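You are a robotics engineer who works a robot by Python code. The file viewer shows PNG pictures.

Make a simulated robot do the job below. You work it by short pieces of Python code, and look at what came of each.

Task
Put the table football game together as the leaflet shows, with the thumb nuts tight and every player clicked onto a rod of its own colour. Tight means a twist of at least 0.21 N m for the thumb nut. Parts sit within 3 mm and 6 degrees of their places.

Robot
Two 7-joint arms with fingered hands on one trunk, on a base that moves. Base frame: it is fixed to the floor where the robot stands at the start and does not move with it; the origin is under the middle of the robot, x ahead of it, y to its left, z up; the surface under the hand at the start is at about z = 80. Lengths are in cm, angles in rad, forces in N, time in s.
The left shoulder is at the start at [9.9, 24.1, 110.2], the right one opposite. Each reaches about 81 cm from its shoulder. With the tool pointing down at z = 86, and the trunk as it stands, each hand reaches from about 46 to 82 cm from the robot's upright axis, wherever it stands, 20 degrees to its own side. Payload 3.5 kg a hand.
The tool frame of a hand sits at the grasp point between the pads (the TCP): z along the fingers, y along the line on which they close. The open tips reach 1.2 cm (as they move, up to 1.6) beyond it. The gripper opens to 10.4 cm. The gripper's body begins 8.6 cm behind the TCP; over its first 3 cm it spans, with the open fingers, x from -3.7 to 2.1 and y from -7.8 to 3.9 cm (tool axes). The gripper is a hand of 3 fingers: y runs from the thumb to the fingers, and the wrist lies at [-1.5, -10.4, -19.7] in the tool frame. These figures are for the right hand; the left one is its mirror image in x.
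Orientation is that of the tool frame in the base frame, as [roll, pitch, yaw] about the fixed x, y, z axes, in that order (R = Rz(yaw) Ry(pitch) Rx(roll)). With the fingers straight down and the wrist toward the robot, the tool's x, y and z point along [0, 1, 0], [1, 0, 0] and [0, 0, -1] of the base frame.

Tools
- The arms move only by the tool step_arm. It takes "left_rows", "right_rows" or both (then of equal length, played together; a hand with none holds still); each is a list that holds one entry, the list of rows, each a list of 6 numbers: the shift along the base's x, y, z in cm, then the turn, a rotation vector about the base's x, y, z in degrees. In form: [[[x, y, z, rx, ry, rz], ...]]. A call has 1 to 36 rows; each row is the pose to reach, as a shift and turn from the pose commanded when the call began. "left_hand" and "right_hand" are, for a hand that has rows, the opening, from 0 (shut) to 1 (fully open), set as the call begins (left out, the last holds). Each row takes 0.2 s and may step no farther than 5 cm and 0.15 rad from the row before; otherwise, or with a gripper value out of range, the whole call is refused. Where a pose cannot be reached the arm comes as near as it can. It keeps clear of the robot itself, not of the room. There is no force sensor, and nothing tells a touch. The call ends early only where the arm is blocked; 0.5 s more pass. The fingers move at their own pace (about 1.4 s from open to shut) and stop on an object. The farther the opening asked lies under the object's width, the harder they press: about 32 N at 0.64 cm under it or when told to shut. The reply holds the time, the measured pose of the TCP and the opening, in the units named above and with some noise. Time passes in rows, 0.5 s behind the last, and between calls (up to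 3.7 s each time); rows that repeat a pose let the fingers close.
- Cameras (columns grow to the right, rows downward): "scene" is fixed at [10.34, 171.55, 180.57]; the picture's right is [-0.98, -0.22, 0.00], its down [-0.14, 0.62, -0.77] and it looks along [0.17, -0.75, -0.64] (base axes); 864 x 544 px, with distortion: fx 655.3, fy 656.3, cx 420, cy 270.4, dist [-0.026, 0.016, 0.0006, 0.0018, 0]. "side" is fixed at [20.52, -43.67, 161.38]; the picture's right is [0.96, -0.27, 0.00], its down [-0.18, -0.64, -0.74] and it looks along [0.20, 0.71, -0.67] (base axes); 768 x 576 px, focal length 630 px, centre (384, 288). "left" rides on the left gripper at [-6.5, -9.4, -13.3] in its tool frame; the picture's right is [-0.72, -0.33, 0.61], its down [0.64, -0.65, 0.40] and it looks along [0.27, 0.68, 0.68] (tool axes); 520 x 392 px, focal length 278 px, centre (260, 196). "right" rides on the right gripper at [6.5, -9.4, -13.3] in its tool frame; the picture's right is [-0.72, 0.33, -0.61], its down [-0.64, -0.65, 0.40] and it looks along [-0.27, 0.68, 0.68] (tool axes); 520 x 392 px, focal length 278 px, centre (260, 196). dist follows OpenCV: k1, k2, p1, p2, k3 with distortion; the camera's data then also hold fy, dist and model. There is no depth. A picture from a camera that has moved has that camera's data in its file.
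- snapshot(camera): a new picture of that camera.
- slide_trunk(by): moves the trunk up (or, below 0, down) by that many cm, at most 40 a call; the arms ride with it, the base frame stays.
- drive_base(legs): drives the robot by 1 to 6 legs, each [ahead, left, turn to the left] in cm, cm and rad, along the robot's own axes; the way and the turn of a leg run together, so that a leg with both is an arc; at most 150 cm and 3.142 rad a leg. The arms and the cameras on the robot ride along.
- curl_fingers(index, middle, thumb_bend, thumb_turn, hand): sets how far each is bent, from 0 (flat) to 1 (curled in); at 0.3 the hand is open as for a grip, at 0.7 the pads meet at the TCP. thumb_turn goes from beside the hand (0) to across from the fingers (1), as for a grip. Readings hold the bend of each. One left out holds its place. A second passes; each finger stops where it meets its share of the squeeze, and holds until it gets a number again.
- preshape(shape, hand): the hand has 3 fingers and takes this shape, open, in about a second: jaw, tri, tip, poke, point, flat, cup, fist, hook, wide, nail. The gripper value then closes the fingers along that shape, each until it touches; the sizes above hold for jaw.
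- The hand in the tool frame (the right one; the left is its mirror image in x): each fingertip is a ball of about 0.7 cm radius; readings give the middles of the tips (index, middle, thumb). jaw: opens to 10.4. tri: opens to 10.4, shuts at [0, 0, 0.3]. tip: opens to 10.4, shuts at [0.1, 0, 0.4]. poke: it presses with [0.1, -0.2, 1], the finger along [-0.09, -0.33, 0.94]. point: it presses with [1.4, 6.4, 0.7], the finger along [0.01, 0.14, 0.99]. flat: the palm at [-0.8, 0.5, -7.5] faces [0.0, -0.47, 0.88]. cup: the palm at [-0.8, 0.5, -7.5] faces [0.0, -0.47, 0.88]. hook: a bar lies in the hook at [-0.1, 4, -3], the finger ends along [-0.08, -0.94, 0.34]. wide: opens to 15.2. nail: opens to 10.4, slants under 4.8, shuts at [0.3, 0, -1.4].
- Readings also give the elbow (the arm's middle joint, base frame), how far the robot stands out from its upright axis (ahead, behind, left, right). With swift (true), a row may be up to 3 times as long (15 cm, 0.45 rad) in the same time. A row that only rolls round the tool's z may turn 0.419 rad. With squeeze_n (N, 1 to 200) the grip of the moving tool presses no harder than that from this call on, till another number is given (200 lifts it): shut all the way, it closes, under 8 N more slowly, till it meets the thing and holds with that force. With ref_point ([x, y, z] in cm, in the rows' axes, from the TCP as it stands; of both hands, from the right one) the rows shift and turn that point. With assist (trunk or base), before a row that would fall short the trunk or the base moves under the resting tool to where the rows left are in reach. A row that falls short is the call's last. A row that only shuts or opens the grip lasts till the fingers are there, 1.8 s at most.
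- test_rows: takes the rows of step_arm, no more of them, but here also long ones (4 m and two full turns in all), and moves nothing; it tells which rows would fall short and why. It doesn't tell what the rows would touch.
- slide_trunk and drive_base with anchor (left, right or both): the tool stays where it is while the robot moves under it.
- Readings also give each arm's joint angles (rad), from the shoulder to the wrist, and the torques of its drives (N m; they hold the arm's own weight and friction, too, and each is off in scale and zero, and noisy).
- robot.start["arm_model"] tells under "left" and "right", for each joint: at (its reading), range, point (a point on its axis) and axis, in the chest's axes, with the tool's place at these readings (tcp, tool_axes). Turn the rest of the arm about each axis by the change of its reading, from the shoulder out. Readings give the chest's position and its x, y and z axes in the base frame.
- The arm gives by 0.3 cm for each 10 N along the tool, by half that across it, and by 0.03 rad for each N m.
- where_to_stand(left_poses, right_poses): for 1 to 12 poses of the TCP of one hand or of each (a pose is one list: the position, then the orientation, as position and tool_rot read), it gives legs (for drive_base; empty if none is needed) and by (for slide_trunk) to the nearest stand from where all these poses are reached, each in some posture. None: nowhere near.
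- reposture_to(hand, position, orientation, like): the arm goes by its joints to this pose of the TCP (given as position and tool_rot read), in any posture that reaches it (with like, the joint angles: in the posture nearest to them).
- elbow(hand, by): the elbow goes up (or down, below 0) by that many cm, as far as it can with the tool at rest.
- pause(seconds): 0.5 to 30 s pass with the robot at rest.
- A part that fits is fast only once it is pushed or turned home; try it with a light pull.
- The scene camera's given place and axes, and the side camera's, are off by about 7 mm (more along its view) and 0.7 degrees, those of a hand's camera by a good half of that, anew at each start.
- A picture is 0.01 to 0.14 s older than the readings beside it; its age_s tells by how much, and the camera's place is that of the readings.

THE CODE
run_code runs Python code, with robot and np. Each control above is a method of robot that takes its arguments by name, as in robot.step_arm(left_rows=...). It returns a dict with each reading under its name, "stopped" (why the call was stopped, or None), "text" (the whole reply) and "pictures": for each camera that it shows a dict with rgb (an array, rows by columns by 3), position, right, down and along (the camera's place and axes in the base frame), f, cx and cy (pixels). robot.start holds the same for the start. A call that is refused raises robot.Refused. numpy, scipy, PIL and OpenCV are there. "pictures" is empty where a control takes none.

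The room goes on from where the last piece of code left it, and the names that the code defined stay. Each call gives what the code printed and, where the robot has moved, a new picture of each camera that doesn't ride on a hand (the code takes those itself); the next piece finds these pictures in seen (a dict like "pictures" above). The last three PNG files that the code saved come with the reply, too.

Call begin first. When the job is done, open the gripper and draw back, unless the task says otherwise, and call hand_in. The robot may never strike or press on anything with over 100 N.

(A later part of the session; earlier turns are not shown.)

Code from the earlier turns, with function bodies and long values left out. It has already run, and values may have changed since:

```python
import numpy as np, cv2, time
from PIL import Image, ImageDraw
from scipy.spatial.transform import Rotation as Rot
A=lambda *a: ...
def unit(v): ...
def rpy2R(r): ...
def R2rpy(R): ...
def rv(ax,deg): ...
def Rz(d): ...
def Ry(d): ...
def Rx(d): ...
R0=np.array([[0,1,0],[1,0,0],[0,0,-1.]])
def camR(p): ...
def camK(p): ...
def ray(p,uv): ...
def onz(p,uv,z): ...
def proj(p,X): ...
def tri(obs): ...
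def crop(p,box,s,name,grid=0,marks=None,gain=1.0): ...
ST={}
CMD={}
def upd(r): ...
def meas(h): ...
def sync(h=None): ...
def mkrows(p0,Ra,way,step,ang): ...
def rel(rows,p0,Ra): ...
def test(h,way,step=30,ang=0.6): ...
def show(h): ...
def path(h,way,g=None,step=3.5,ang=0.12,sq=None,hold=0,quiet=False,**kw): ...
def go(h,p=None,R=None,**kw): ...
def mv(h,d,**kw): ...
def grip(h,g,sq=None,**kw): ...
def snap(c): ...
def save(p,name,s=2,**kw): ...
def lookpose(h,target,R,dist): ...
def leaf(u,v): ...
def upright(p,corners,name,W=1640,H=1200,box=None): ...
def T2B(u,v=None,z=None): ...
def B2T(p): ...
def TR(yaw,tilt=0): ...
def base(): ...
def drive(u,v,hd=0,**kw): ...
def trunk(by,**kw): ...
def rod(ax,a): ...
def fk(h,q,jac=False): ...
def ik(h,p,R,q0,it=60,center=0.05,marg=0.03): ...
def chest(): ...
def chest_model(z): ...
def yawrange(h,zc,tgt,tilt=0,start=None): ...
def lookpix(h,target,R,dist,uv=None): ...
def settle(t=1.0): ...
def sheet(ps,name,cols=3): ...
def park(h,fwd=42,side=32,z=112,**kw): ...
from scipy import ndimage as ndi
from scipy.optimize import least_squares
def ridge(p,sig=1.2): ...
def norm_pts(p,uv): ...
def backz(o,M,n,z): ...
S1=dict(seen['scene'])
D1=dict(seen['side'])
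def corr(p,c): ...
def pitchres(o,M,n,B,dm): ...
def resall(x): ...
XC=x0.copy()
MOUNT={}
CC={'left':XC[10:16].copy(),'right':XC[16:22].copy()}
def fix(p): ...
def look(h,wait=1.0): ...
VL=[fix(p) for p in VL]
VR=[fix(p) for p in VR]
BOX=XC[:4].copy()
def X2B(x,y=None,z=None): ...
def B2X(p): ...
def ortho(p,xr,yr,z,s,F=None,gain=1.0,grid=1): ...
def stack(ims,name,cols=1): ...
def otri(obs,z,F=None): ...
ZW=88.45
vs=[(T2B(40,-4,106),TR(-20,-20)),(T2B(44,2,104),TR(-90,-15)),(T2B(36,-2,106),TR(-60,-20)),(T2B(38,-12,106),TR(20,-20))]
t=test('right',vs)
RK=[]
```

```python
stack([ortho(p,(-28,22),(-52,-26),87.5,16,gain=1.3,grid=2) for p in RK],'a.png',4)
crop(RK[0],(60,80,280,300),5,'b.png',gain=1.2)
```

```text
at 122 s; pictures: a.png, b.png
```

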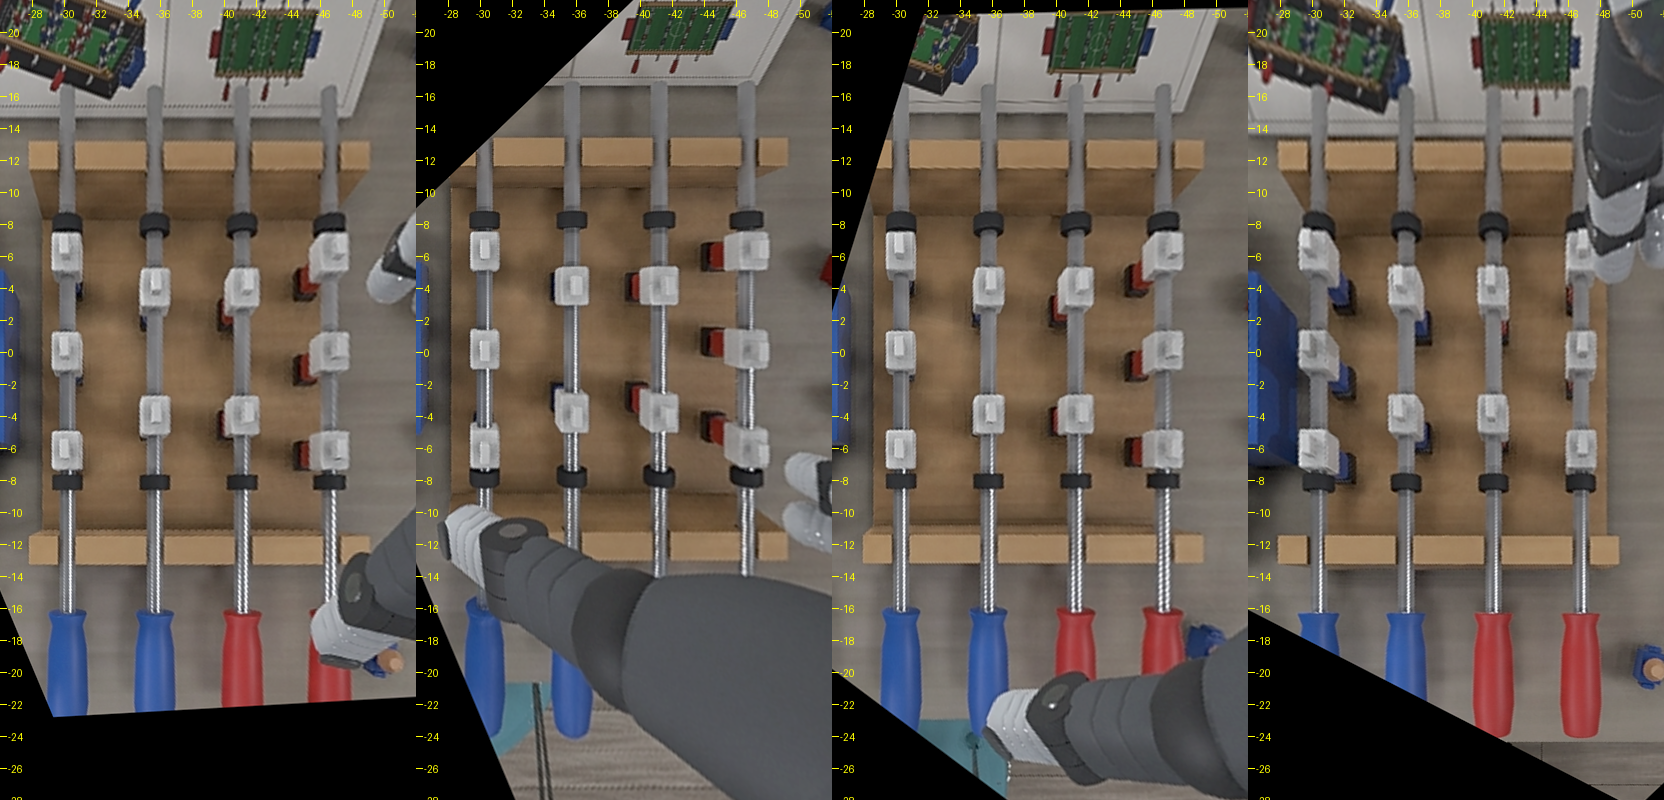

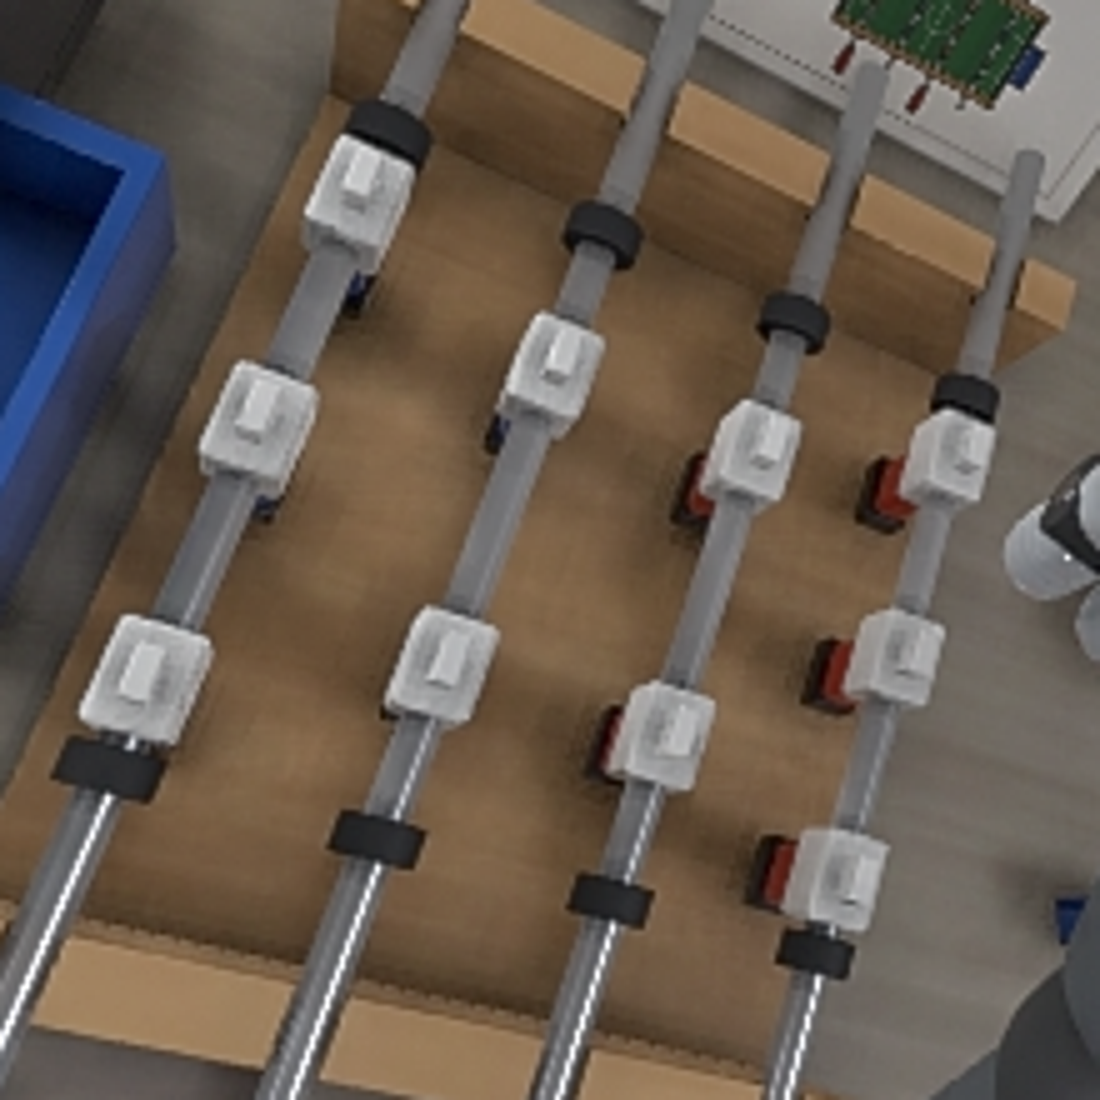

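```python
def shape(h,s): 
    r=upd(robot.preshape(shape=s,hand=h)); return r
go('right',T2B(40,5,106),TR(0))
Rl=TR(-60,25); pl=lookpix('left',T2B(40,5,110),Rl,32,(340,170)); print(B2T(pl))
t=test('left',[(pl,Rl)]);print(t)
if 'every row' in t:
    go('left',pl,Rl)
    ims=[]
    for s in('jaw','tri','tip','nail'):
        shape('right',s)
        for g in(0.4,0.27,0.16):
            grip('right',g,quiet=True,hold=2);p=look('left',0.5);print(s,g,ST['right_gripper_width'],ST['right_fingertips'],ST['right_bend'])
            u=proj(p,CMD['right'][0]+A(0,0,4));ims.append(crop(p,(u[0]-75,u[1]-75,u[0]+75,u[1]+75),2.6,None,gain=1.3))
    stack(ims,'a.png',3);save(p,'b.png')
```

```text
right p [ 36.91  16.39 105.88] err [ 0.06  0.04 -0.12] rerr [ 0.06 -0.02 -0.  ] w 9.64 q [2.023, 0.489, -1.895, 1.833, -1.976, 1.21, -1.674]
[ 38.32  20.75 116.22]
every row is in reach
left fingertips at the last pose, as now bent (base frame): [[34.2, 26.7, 118.4], [35.4, 27.9, 118.4], [26.8, 34.5, 113.6]]
left p [ 30.68  30.76 116.14] err [-0.   -0.18 -0.08] rerr [ 0.08 -0.17 -0.16] w 10.4 q [1.752, 0.843, -1.403, 1.868, 1.693, -0.681, -0.023]
jaw 0.4 4.14 [[0.56, 2.81, 0.39], [-1.03, 2.74, 0.41], [0.02, -2.89, 0.39]] [0.54, 0.54, 0.54, 1.0]
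jaw 0.27 2.6 [[0.56, 2.13, 0.38], [-1.04, 2.14, 0.42], [-0.03, -2.23, 0.32]] [0.6, 0.59, 0.6, 1.0]
jaw 0.16 1.62 [[0.64, 1.47, 0.49], [-1.14, 1.51, 0.37], [0.03, -1.57, 0.3]] [0.64, 0.63, 0.64, 1.0]
tri 0.4 4.09 [[0.88, 2.76, 0.42], [-0.87, 2.86, 0.42], [0.07, -2.94, 0.29]] [0.54, 0.54, 0.55, 1.0]
tri 0.27 2.74 [[0.89, 2.1, 0.31], [-0.94, 2.09, 0.41], [0.03, -2.07, 0.27]] [0.59, 0.59, 0.59, 1.0]
tri 0.16 1.67 [[0.77, 1.55, 0.41], [-0.82, 1.52, 0.34], [-0.07, -1.77, 0.24]] [0.64, 0.64, 0.64, 1.0]
tip 0.4 4.32 [[-0.04, 2.79, 0.29], [-0.91, -0.49, -4.71], [0.0, -2.79, 0.31]] [0.54, 0.93, 0.53, 1.0]
tip 0.27 2.81 [[-0.05, 2.1, 0.4], [-0.91, -0.49, -4.71], [0.06, -2.2, 0.38]] [0.59, 0.93, 0.59, 1.0]
tip 0.16 1.6 [[-0.03, 1.38, 0.41], [-0.91, -0.49, -4.71], [-0.03, -1.61, 0.31]] [0.64, 0.93, 0.64, 1.0]
nail 0.4 4.19 [[0.07, 2.82, -1.44], [-0.91, -0.49, -4.71], [0.1, -2.91, -1.55]] [0.64, 0.93, 0.41, 1.0]
nail 0.27 2.91 [[0.25, 2.19, -1.41], [-0.91, -0.49, -4.71], [0.21, -2.17, -1.51]] [0.71, 0.93, 0.5, 1.0]
nail 0.16 1.68 [[0.32, 1.59, -1.34], [-0.91, -0.49, -4.71], [0.3, -1.59, -1.5]] [0.73, 0.93, 0.5, 1.0]
at 157 s; pictures: scene, side, a.png, b.png
```

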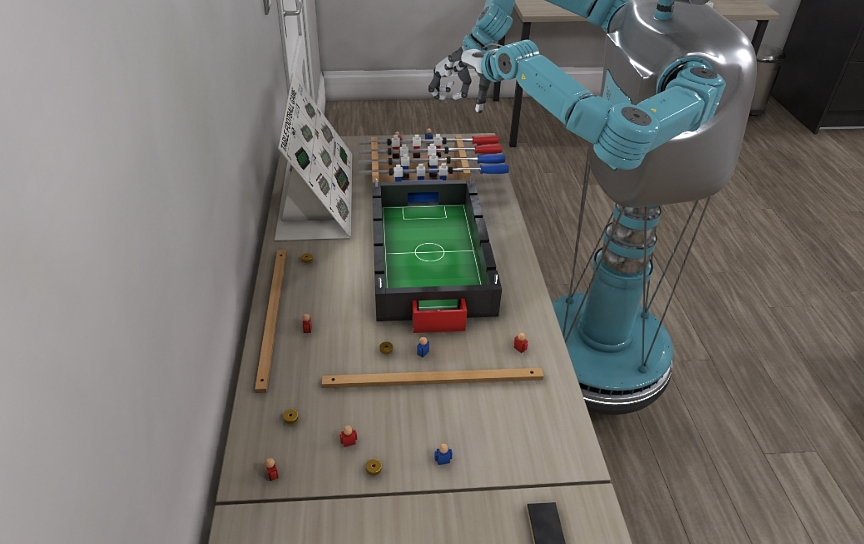

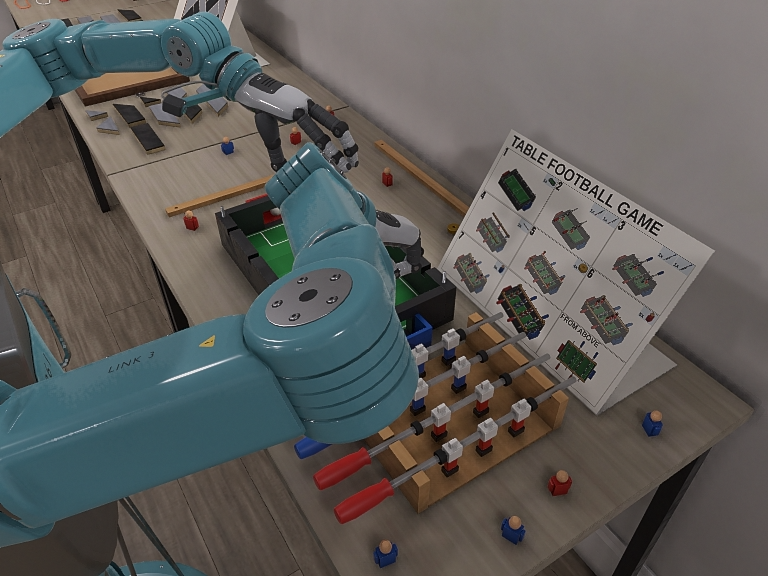

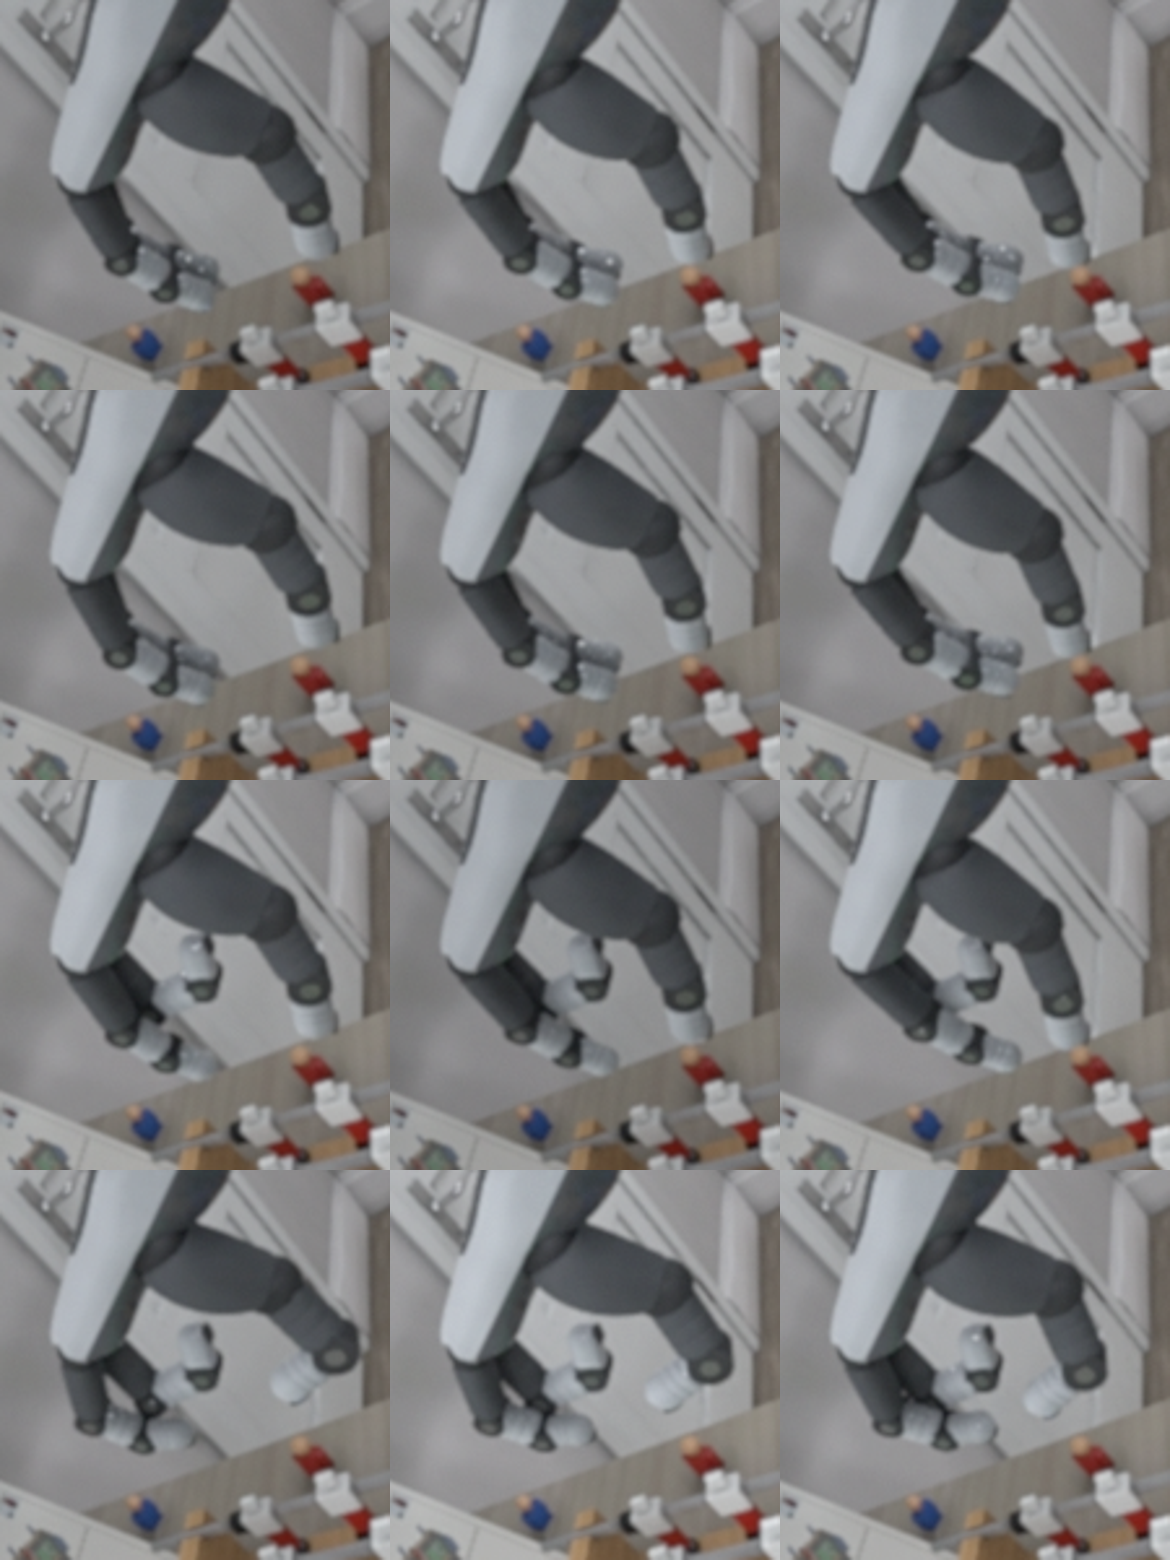

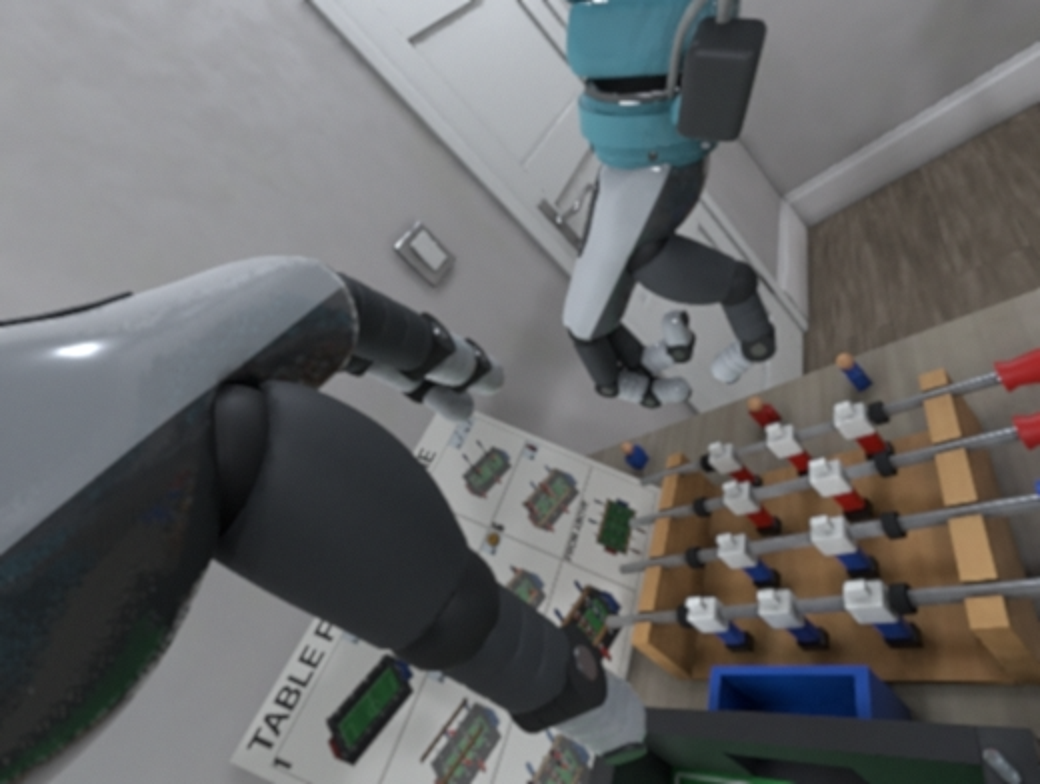

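```python
def XR(yaw,tilt=0): return Rz(BOX[3]+yaw)@Ry(-tilt)@R0
def servo(h,p,R,tol=0.08,n=3,wait=1.0,**kw):
    p=np.array(p,float)
    r=go(h,p,R,quiet=True,**kw)
    for i in range(n):
        q=look(h,wait); pm,Rm=q['hand']
        e=pm-p; er=np.degrees(Rot.from_matrix(Rm@R.T).as_rotvec())
        if (np.linalg.norm(e)<tol and np.linalg.norm(er)<0.25) or i==n-1: break
        k=0.8
        CMD[h]=(p+k*e,Rot.from_rotvec(np.radians(er)*k).as_matrix()@R); go(h,p,R,quiet=True)
    print(h,'servo at',B2X(pm),'err',e,er,'w',ST[h+'_gripper_width'],'q',ST[h+'_joint angles'])
    return q
park('left',fwd=40,side=36,z=115)
shape('right','tri');grip('right',0.31,quiet=True)
print(base(),B2T(X2B(-6.15,-46.65,87.8)))
Rg=XR(-90);pg=X2B(-6.15,-46.65,87.8)
print(test('right',[(pg+A(0,0,12),Rg),(pg,Rg),(pg+A(0,0,10),Rg),(X2B(-6.15,-5,98),Rg),(X2B(-6.15,-5,88),Rg)]))
```

```text
left p [ 10.63  55.46 115.05] err [-0.12 -0.12  0.05] rerr [-0.03 -0.1  -0.22] w 10.4 q [1.941, 1.529, -1.321, 2.262, 1.47, -1.468, 0.735]
(array([-13.65,  14.11]), np.float64(-0.012336602666881191)) [40.91 -9.6  87.8 ]
right hand would fall short: row 7, 8 (row 7: joint 2, 6 at its end (1 is at the shoulder); short by 18.9 cm and 0.0 rad; no clear posture reaches the last pose from here; it does with the base 14.1 cm ahead and 14.1 to the left; with assist the robot looks for a place from which the rows are in reach)
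right fingertips at the last pose, as now bent (base frame): [[31.6, 40.5, 87.6], [29.9, 40.0, 87.6], [29.3, 44.9, 87.7]]
at 163 s; pictures: scene, side
```

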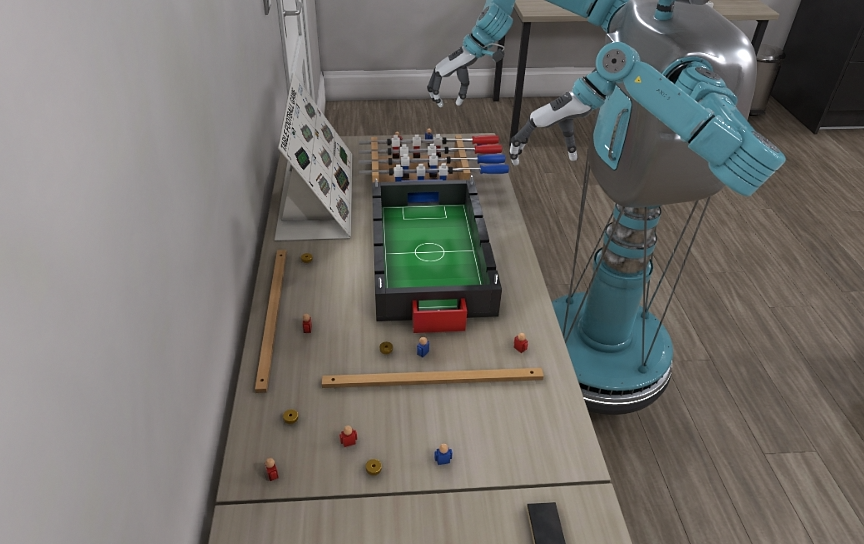

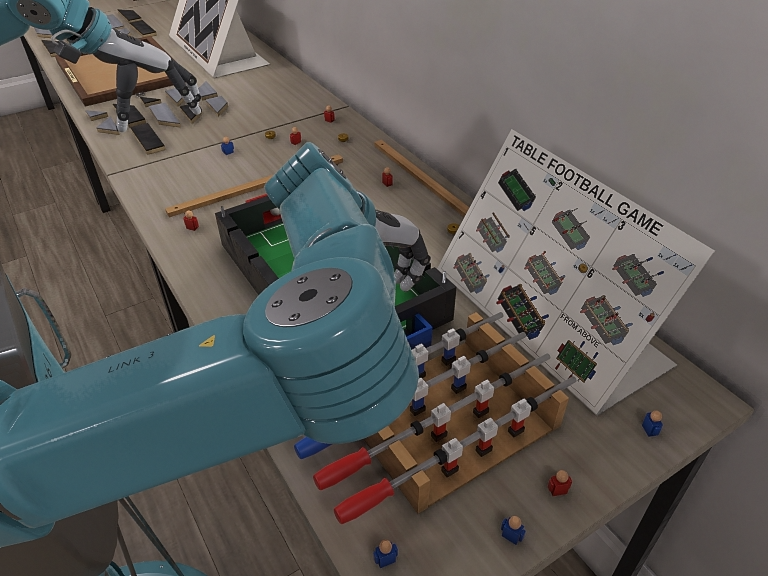

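```python
go('right',pg+A(0,0,12),Rg)
q=servo('right',pg+A(0,0,3.5),Rg)
def tipsB(q): return q['tips']@q['hand'][1].T+q['hand'][0]
def boxpts(c,d):
    return np.array([np.array(c)+A(i*d[0],j*d[1],k*d[2])/2 for i in(-1,1) for j in(-1,1) for k in(-1,1)])
m=np.vstack([proj(q,X2B(boxpts((x,-46.65,87.5),(2.2,1.8,1.8)))) for x in(-6.15,0.05,6.25)]+[proj(q,tipsB(q))])
crop(q,(90,110,350,370),4,'a.png',marks=m,gain=1.2)
```

```text
right p [41.85  2.5  99.82] err [-0.09 -0.13  0.02] rerr [-0.14 -0.04 -0.14] w 3.23 q [1.869, 0.398, -1.95, 1.389, -1.723, 1.834, -0.634]
right servo at [ -6.16 -46.6   91.29] err [-0.03  0.05 -0.01] [ 0.23  0.06 -0.  ] w 3.23 q [1.73, 0.351, -2.028, 1.312, -1.78, 1.684, -0.586]
at 170 s; pictures: scene, side, a.png
```

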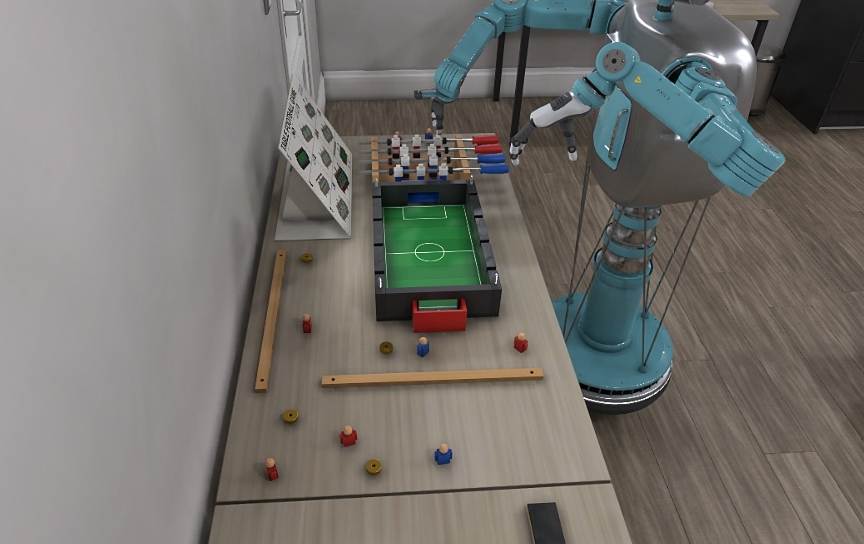

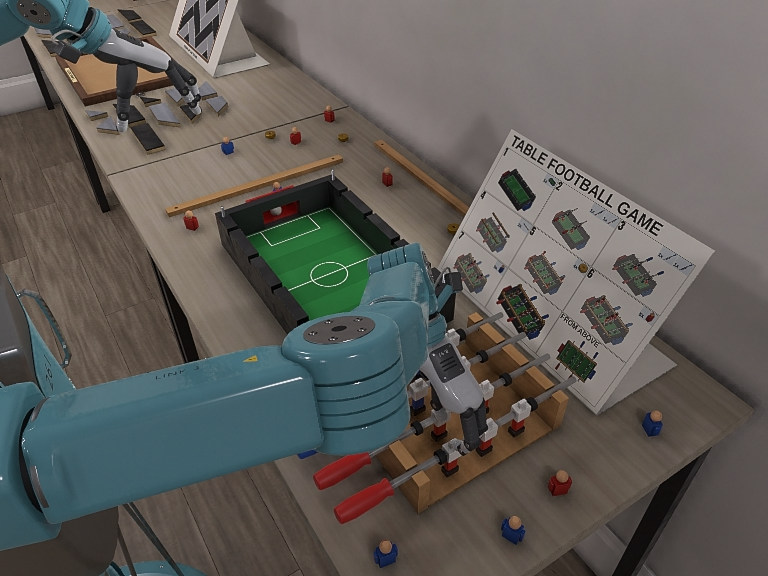

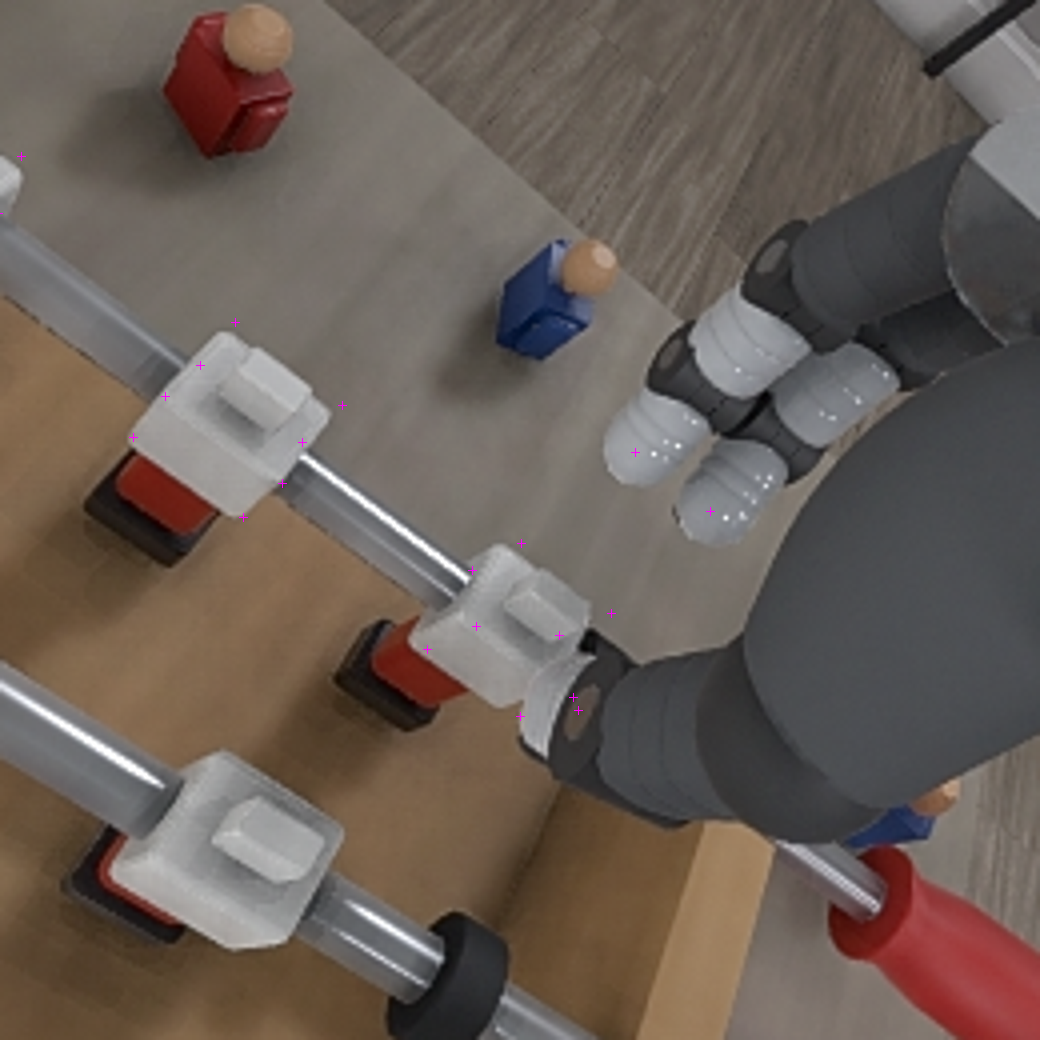

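```python
pg=X2B(-5.98,-46.6,87.75)
go('right',pg,Rg,step=1.2)
grip('right',0,sq=28,hold=3)
q1=look('right');print(q1['tips'],B2X(q1['hand'][0]))
mv('right',(0,0,2.0),step=0.7)
q2=look('right');print(q2['tips'],B2X(q2['hand'][0]))
sheet([q1,q2],'a.png',2)
```

```text
right p [42.17  2.82 87.81] err [0.08 0.09 0.06] rerr [0.2  0.06 0.04] w 3.23 q [1.656, 0.318, -2.046, 1.241, -1.812, 1.628, -0.586]
right p [42.17  2.7  87.92] err [ 0.08 -0.03  0.17] rerr [ 0.15 -0.19 -0.08] w 1.22 q [1.66, 0.319, -2.046, 1.243, -1.812, 1.632, -0.586]
[[ 0.73  1.32  0.48]
 [-0.97  1.37  0.33]
 [-0.01 -0.87  0.11]] [ -5.91 -46.67  87.96]
right p [42.1   3.09 89.91] err [0.01 0.36 0.16] rerr [ 0.23 -0.05  0.04] w 1.1 q [1.695, 0.328, -2.032, 1.271, -1.794, 1.662, -0.59]
[[ 0.84  1.25  0.47]
 [-0.85  1.37  0.29]
 [-0.04 -1.01  0.13]] [ -5.89 -46.31  89.91]
at 175 s; pictures: scene, side, a.png
```

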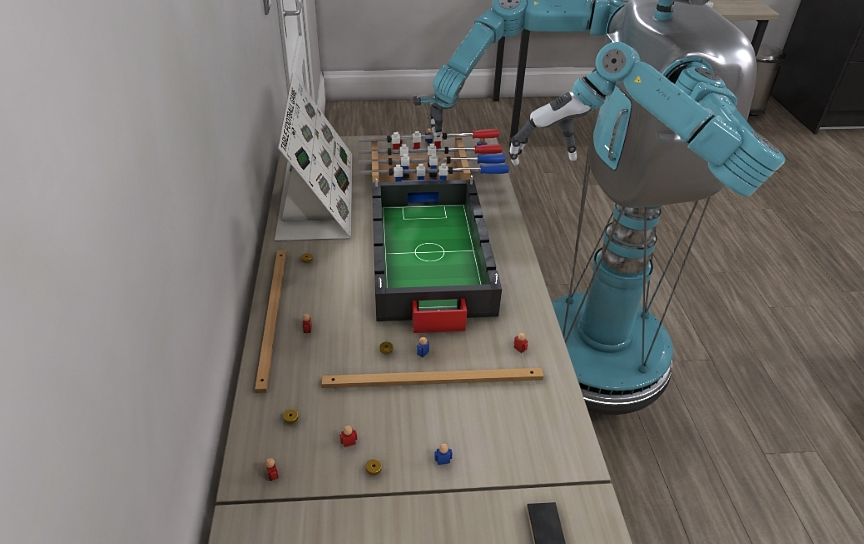

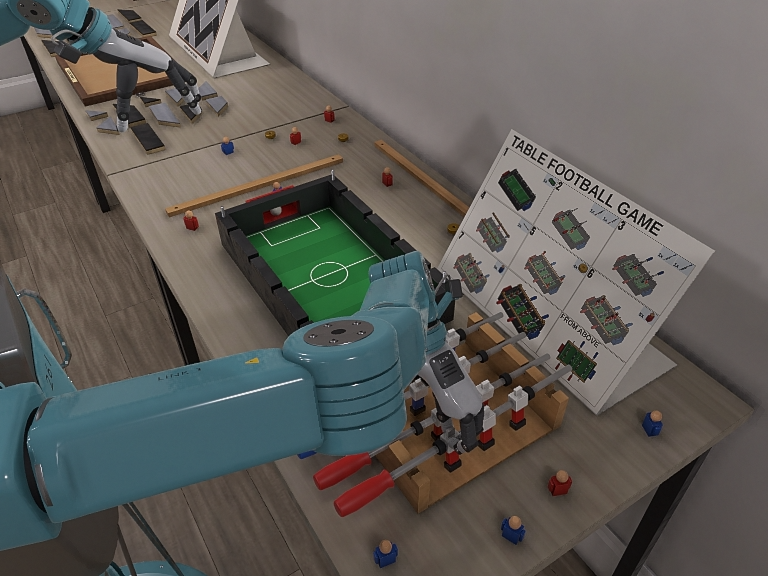

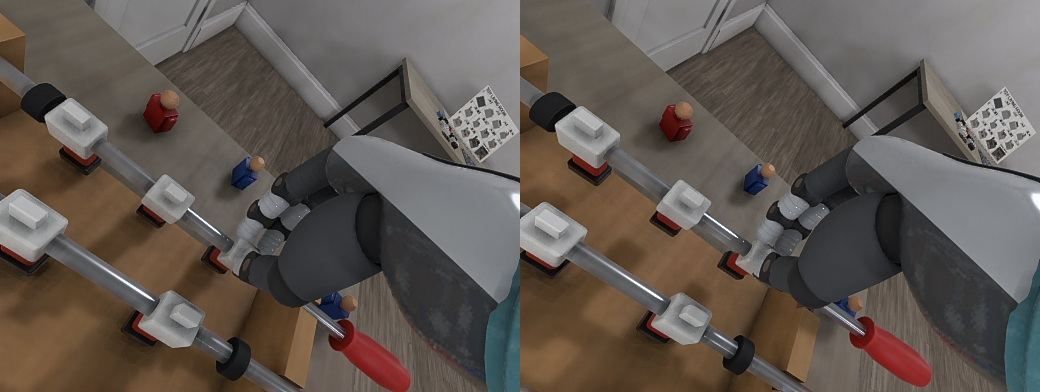

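```python
def rodpts(q,c,d,xs): return proj(q,[c+unit(d)*x for x in xs])
xs=[8.1,6,0,-6,-16.3,-24]
stack([crop(q,(0,60,440,392),2.6,None,grid=20,marks=rodpts(q,X2B(0.05,-46.6,87.5)+(q['hand'][0]-q1['hand'][0]),X2B(1,0,0)-X2B(0,0,0),xs)) for q in(q1,q2)],'a.png',1)
crop(seen['scene'],(350,110,510,180),7,'b.png')
```

```text
at 175 s; pictures: a.png, b.png
```

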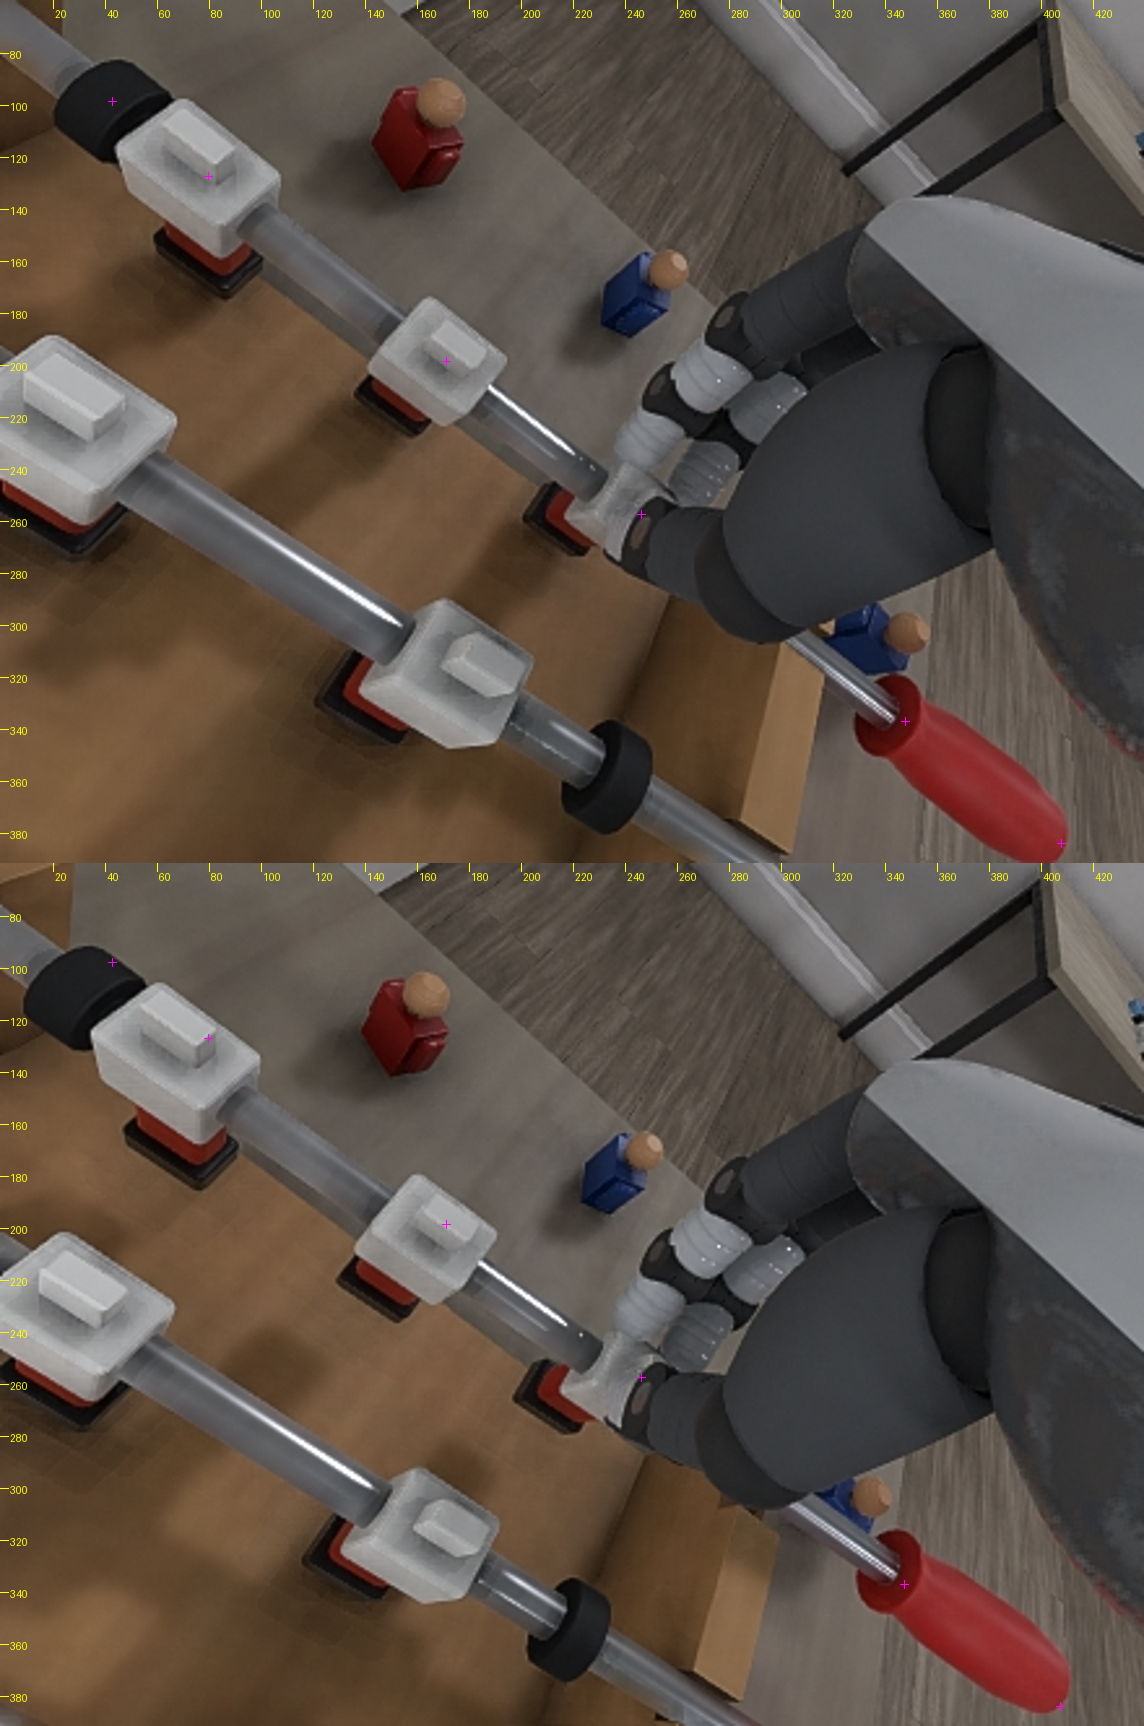

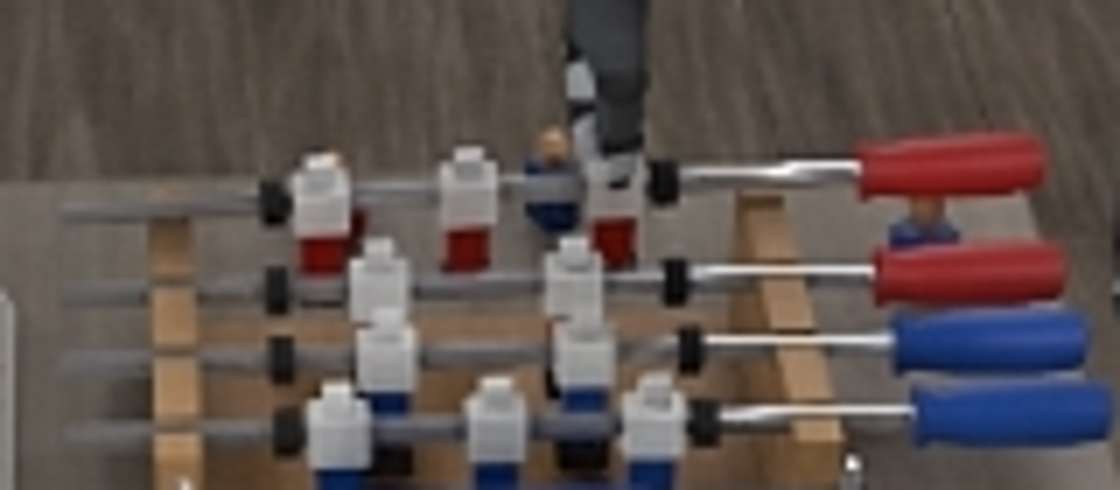

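```python
def applyc(p,c):
    q=dict(p);o,M=corr(p,c);q['position']=o;q['right'],q['down'],q['along']=M;return q
FC={}
sg=A(.7,.7,1.2,.012,.012,.012)
for nm,p in(('scene',S1),('side',D1)):
    c=np.zeros(6)
    # coarse: centre of the circle
    uv={'scene':(429.5,252),'side':(329,273.5)}[nm]
    s=least_squares(lambda c:np.r_[(proj(applyc(p,c),BOX[:3])-A(uv))*3,c/sg],c);c=s.x
    for fs in(.1,.03):
        s=least_squares(lambda c:np.r_[pitchres(*corr(p,c),p['rn'],BOX,XC[4:10]),c/sg*.03],c,loss='soft_l1',f_scale=fs,x_scale=sg);c=s.x
    FC[nm]=c;print(nm,c[:3],np.degrees(c[3:]),np.median(np.abs(s.fun)))
pts=[(sx*12.35,sy*19.8,91) for sx in(-1,1) for sy in(-1,1)]+[(sx*13.45,sy*21.9,88.47) for sx in(-1,1) for sy in(-1,1)]+[(x,y,87.5) for x in(-24,-16.3,-8.05,8.15,16.6) for y in(-30.25,-35.7,-41.15,-46.65)]
a=applyc(S1,FC['scene']);crop(a,(350,120,520,300),7,'a.png',marks=proj(a,X2B(A(pts))))
a=applyc(D1,FC['side']);crop(a,(200,160,600,540),3.5,'b.png',marks=proj(a,X2B(A(pts))))
```

```text
scene [-0.34  1.17 -1.33] [-0.13 -0.46  0.31] 0.007651758383919762
side [-0.6   0.79  1.5 ] [-0.57  0.32 -0.59] 0.008235961262226931
at 175 s; pictures: a.png, b.png
```

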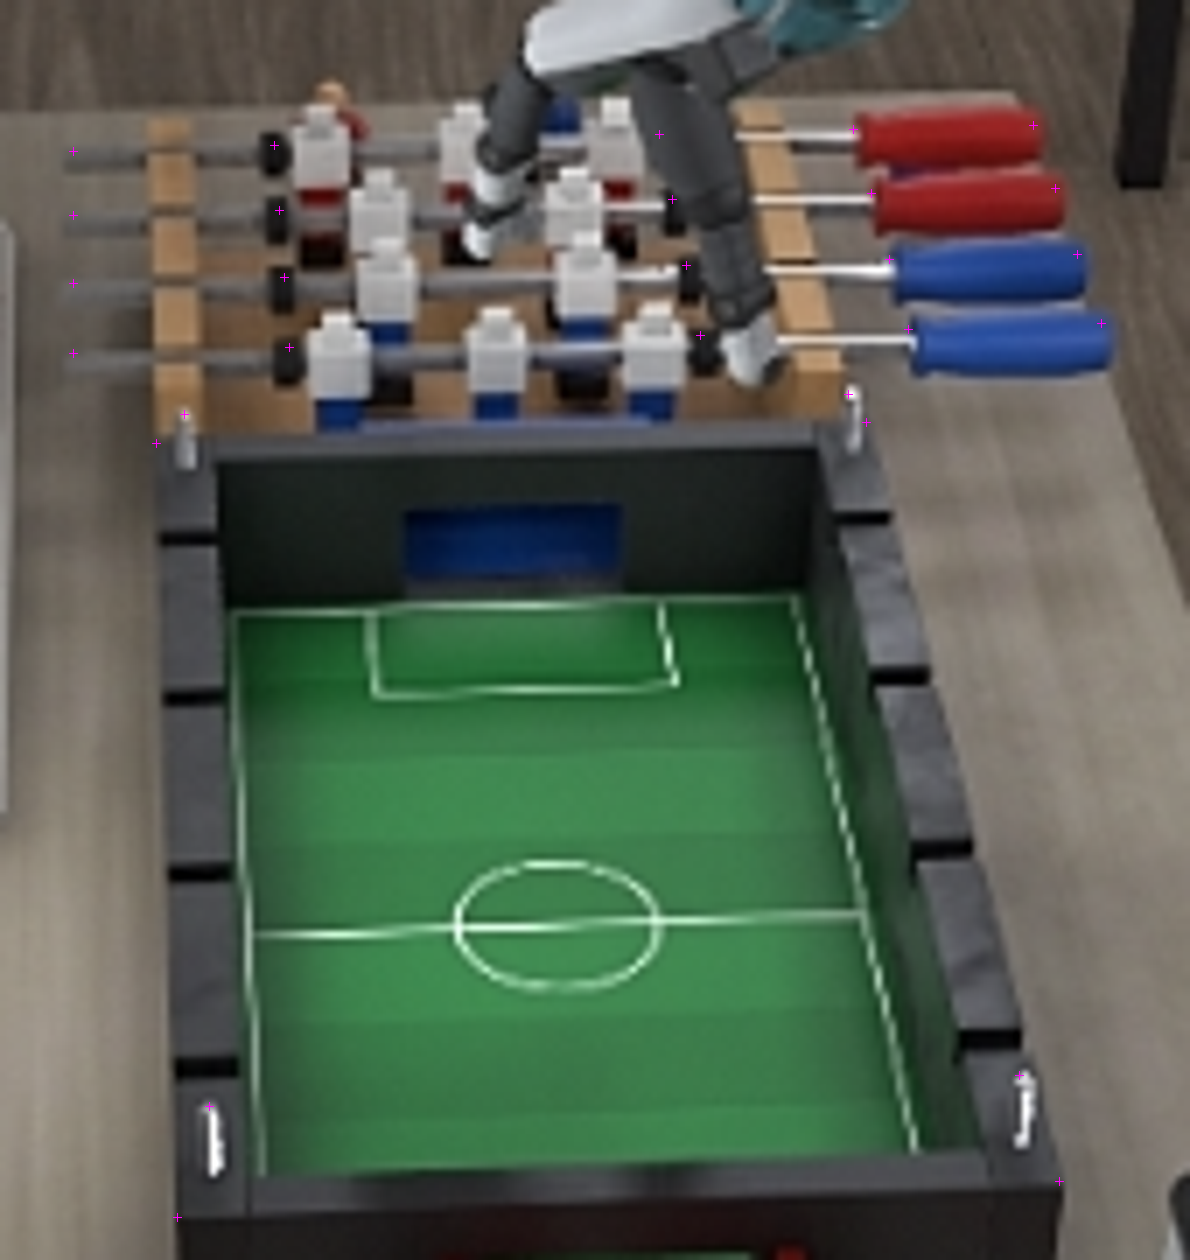

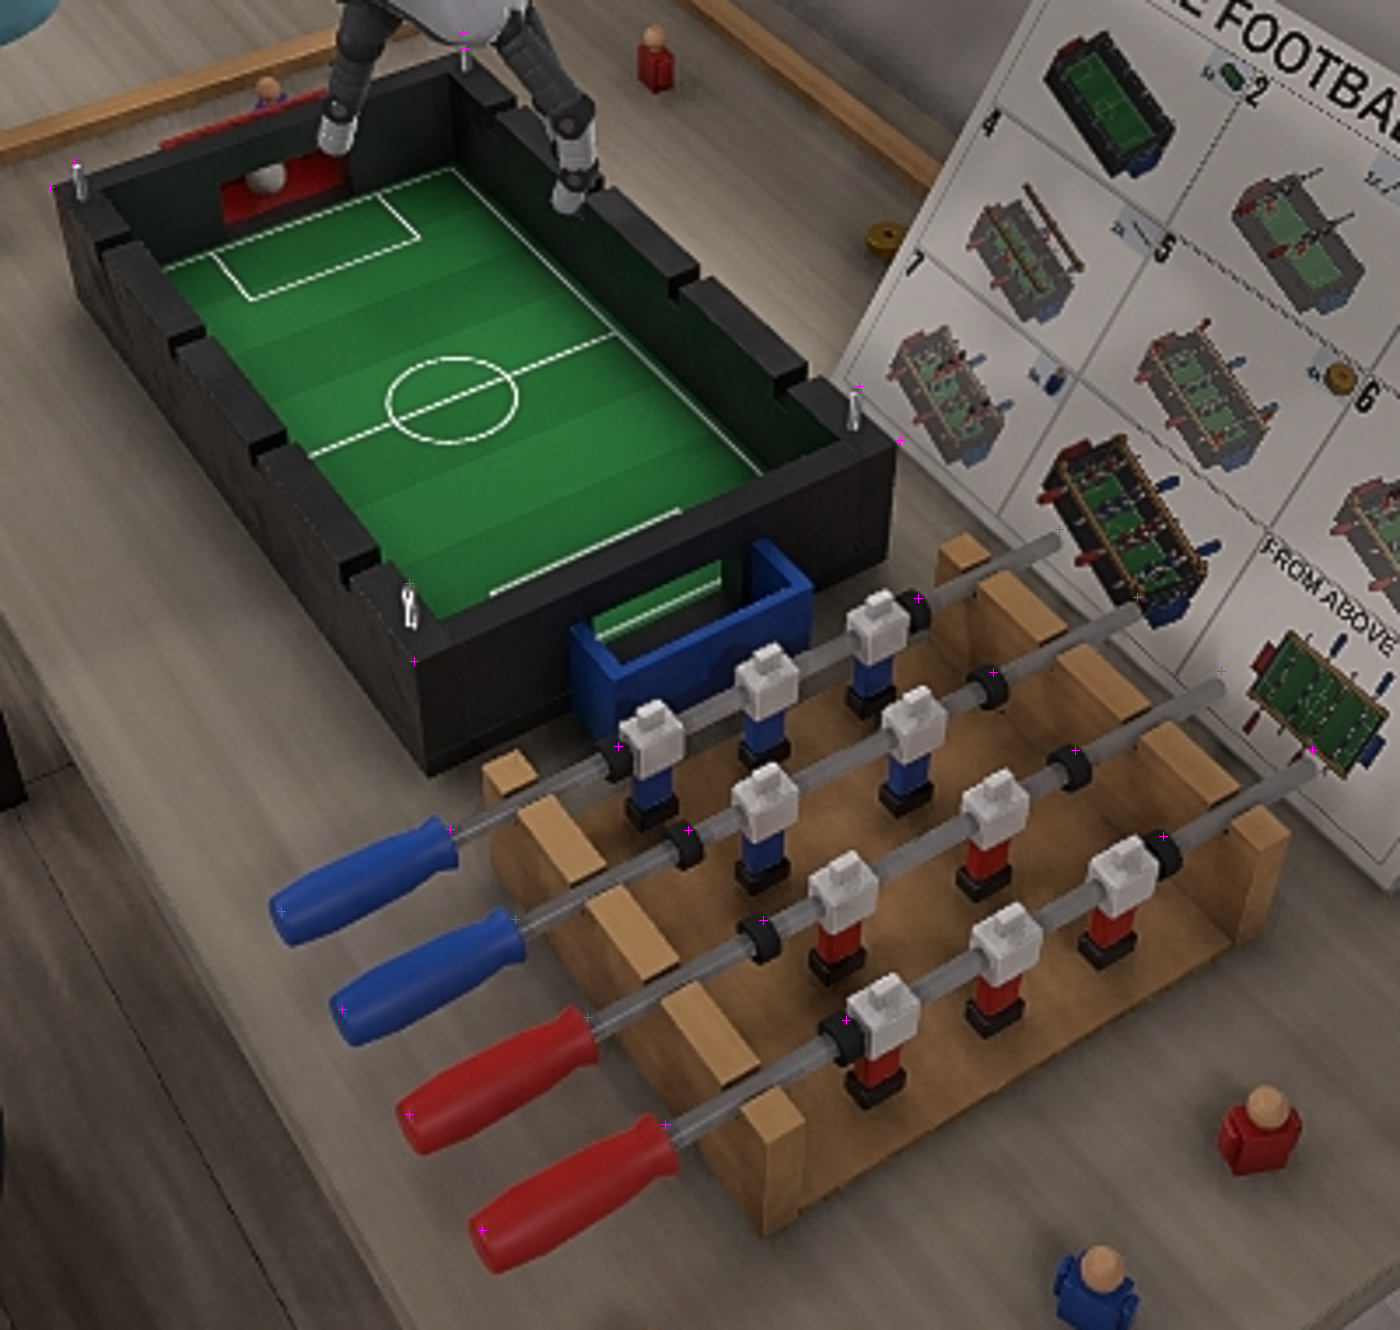

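```python
def darkblob(p,X,r=14,thr=None,show=False):
    u=proj(p,X);g=cv2.GaussianBlur(p['rgb'],(0,0),0.5).astype(float);m=g.max(2)
    x0,y0=int(u[0])-r,int(u[1])-r
    if x0<0 or y0<0 or x0+2*r>=m.shape[1] or y0+2*r>=m.shape[0]: return None
    w=m[y0:y0+2*r+1,x0:x0+2*r+1]; k=w<(thr or 55)
    lab,n=ndi.label(k)
    if n==0: return None
    cs=np.array(ndi.center_of_mass(k,lab,range(1,n+1)))[:,::-1]+A(x0,y0);ar=ndi.sum(k,lab,range(1,n+1))
    i=np.argmin(np.linalg.norm(cs-u,axis=1)+100*(ar<0.3*ar.max()))
    return cs[i]
for y in(-35.7,-41.15):
    for x in(-8.05,8.15):
        ob=[(p,darkblob(p,X2B(x,y,87.2))) for p in RK];ob=[o for o in ob if o[1] is not None]
        X,e=tri(ob);print(x,y,B2X(X),e)
stack([ortho(p,(-12,18),(-50,-27),87.0,18,gain=1.3,grid=1) for p in RK],'a.png',4)
```

```text
-8.05 -35.7 [ -8.08 -35.77  87.19] [0.13 0.14 0.04 0.01]
8.15 -35.7 [  8.61 -35.9   86.22] [0.11 0.08 0.11 0.07]
-8.05 -41.15 [ -8.08 -41.22  86.99] [0.04 0.1  0.07 0.08]
8.15 -41.15 [  8.55 -41.38  86.4 ] [0.17 0.17 0.15 0.16]
at 175 s; pictures: a.png
```

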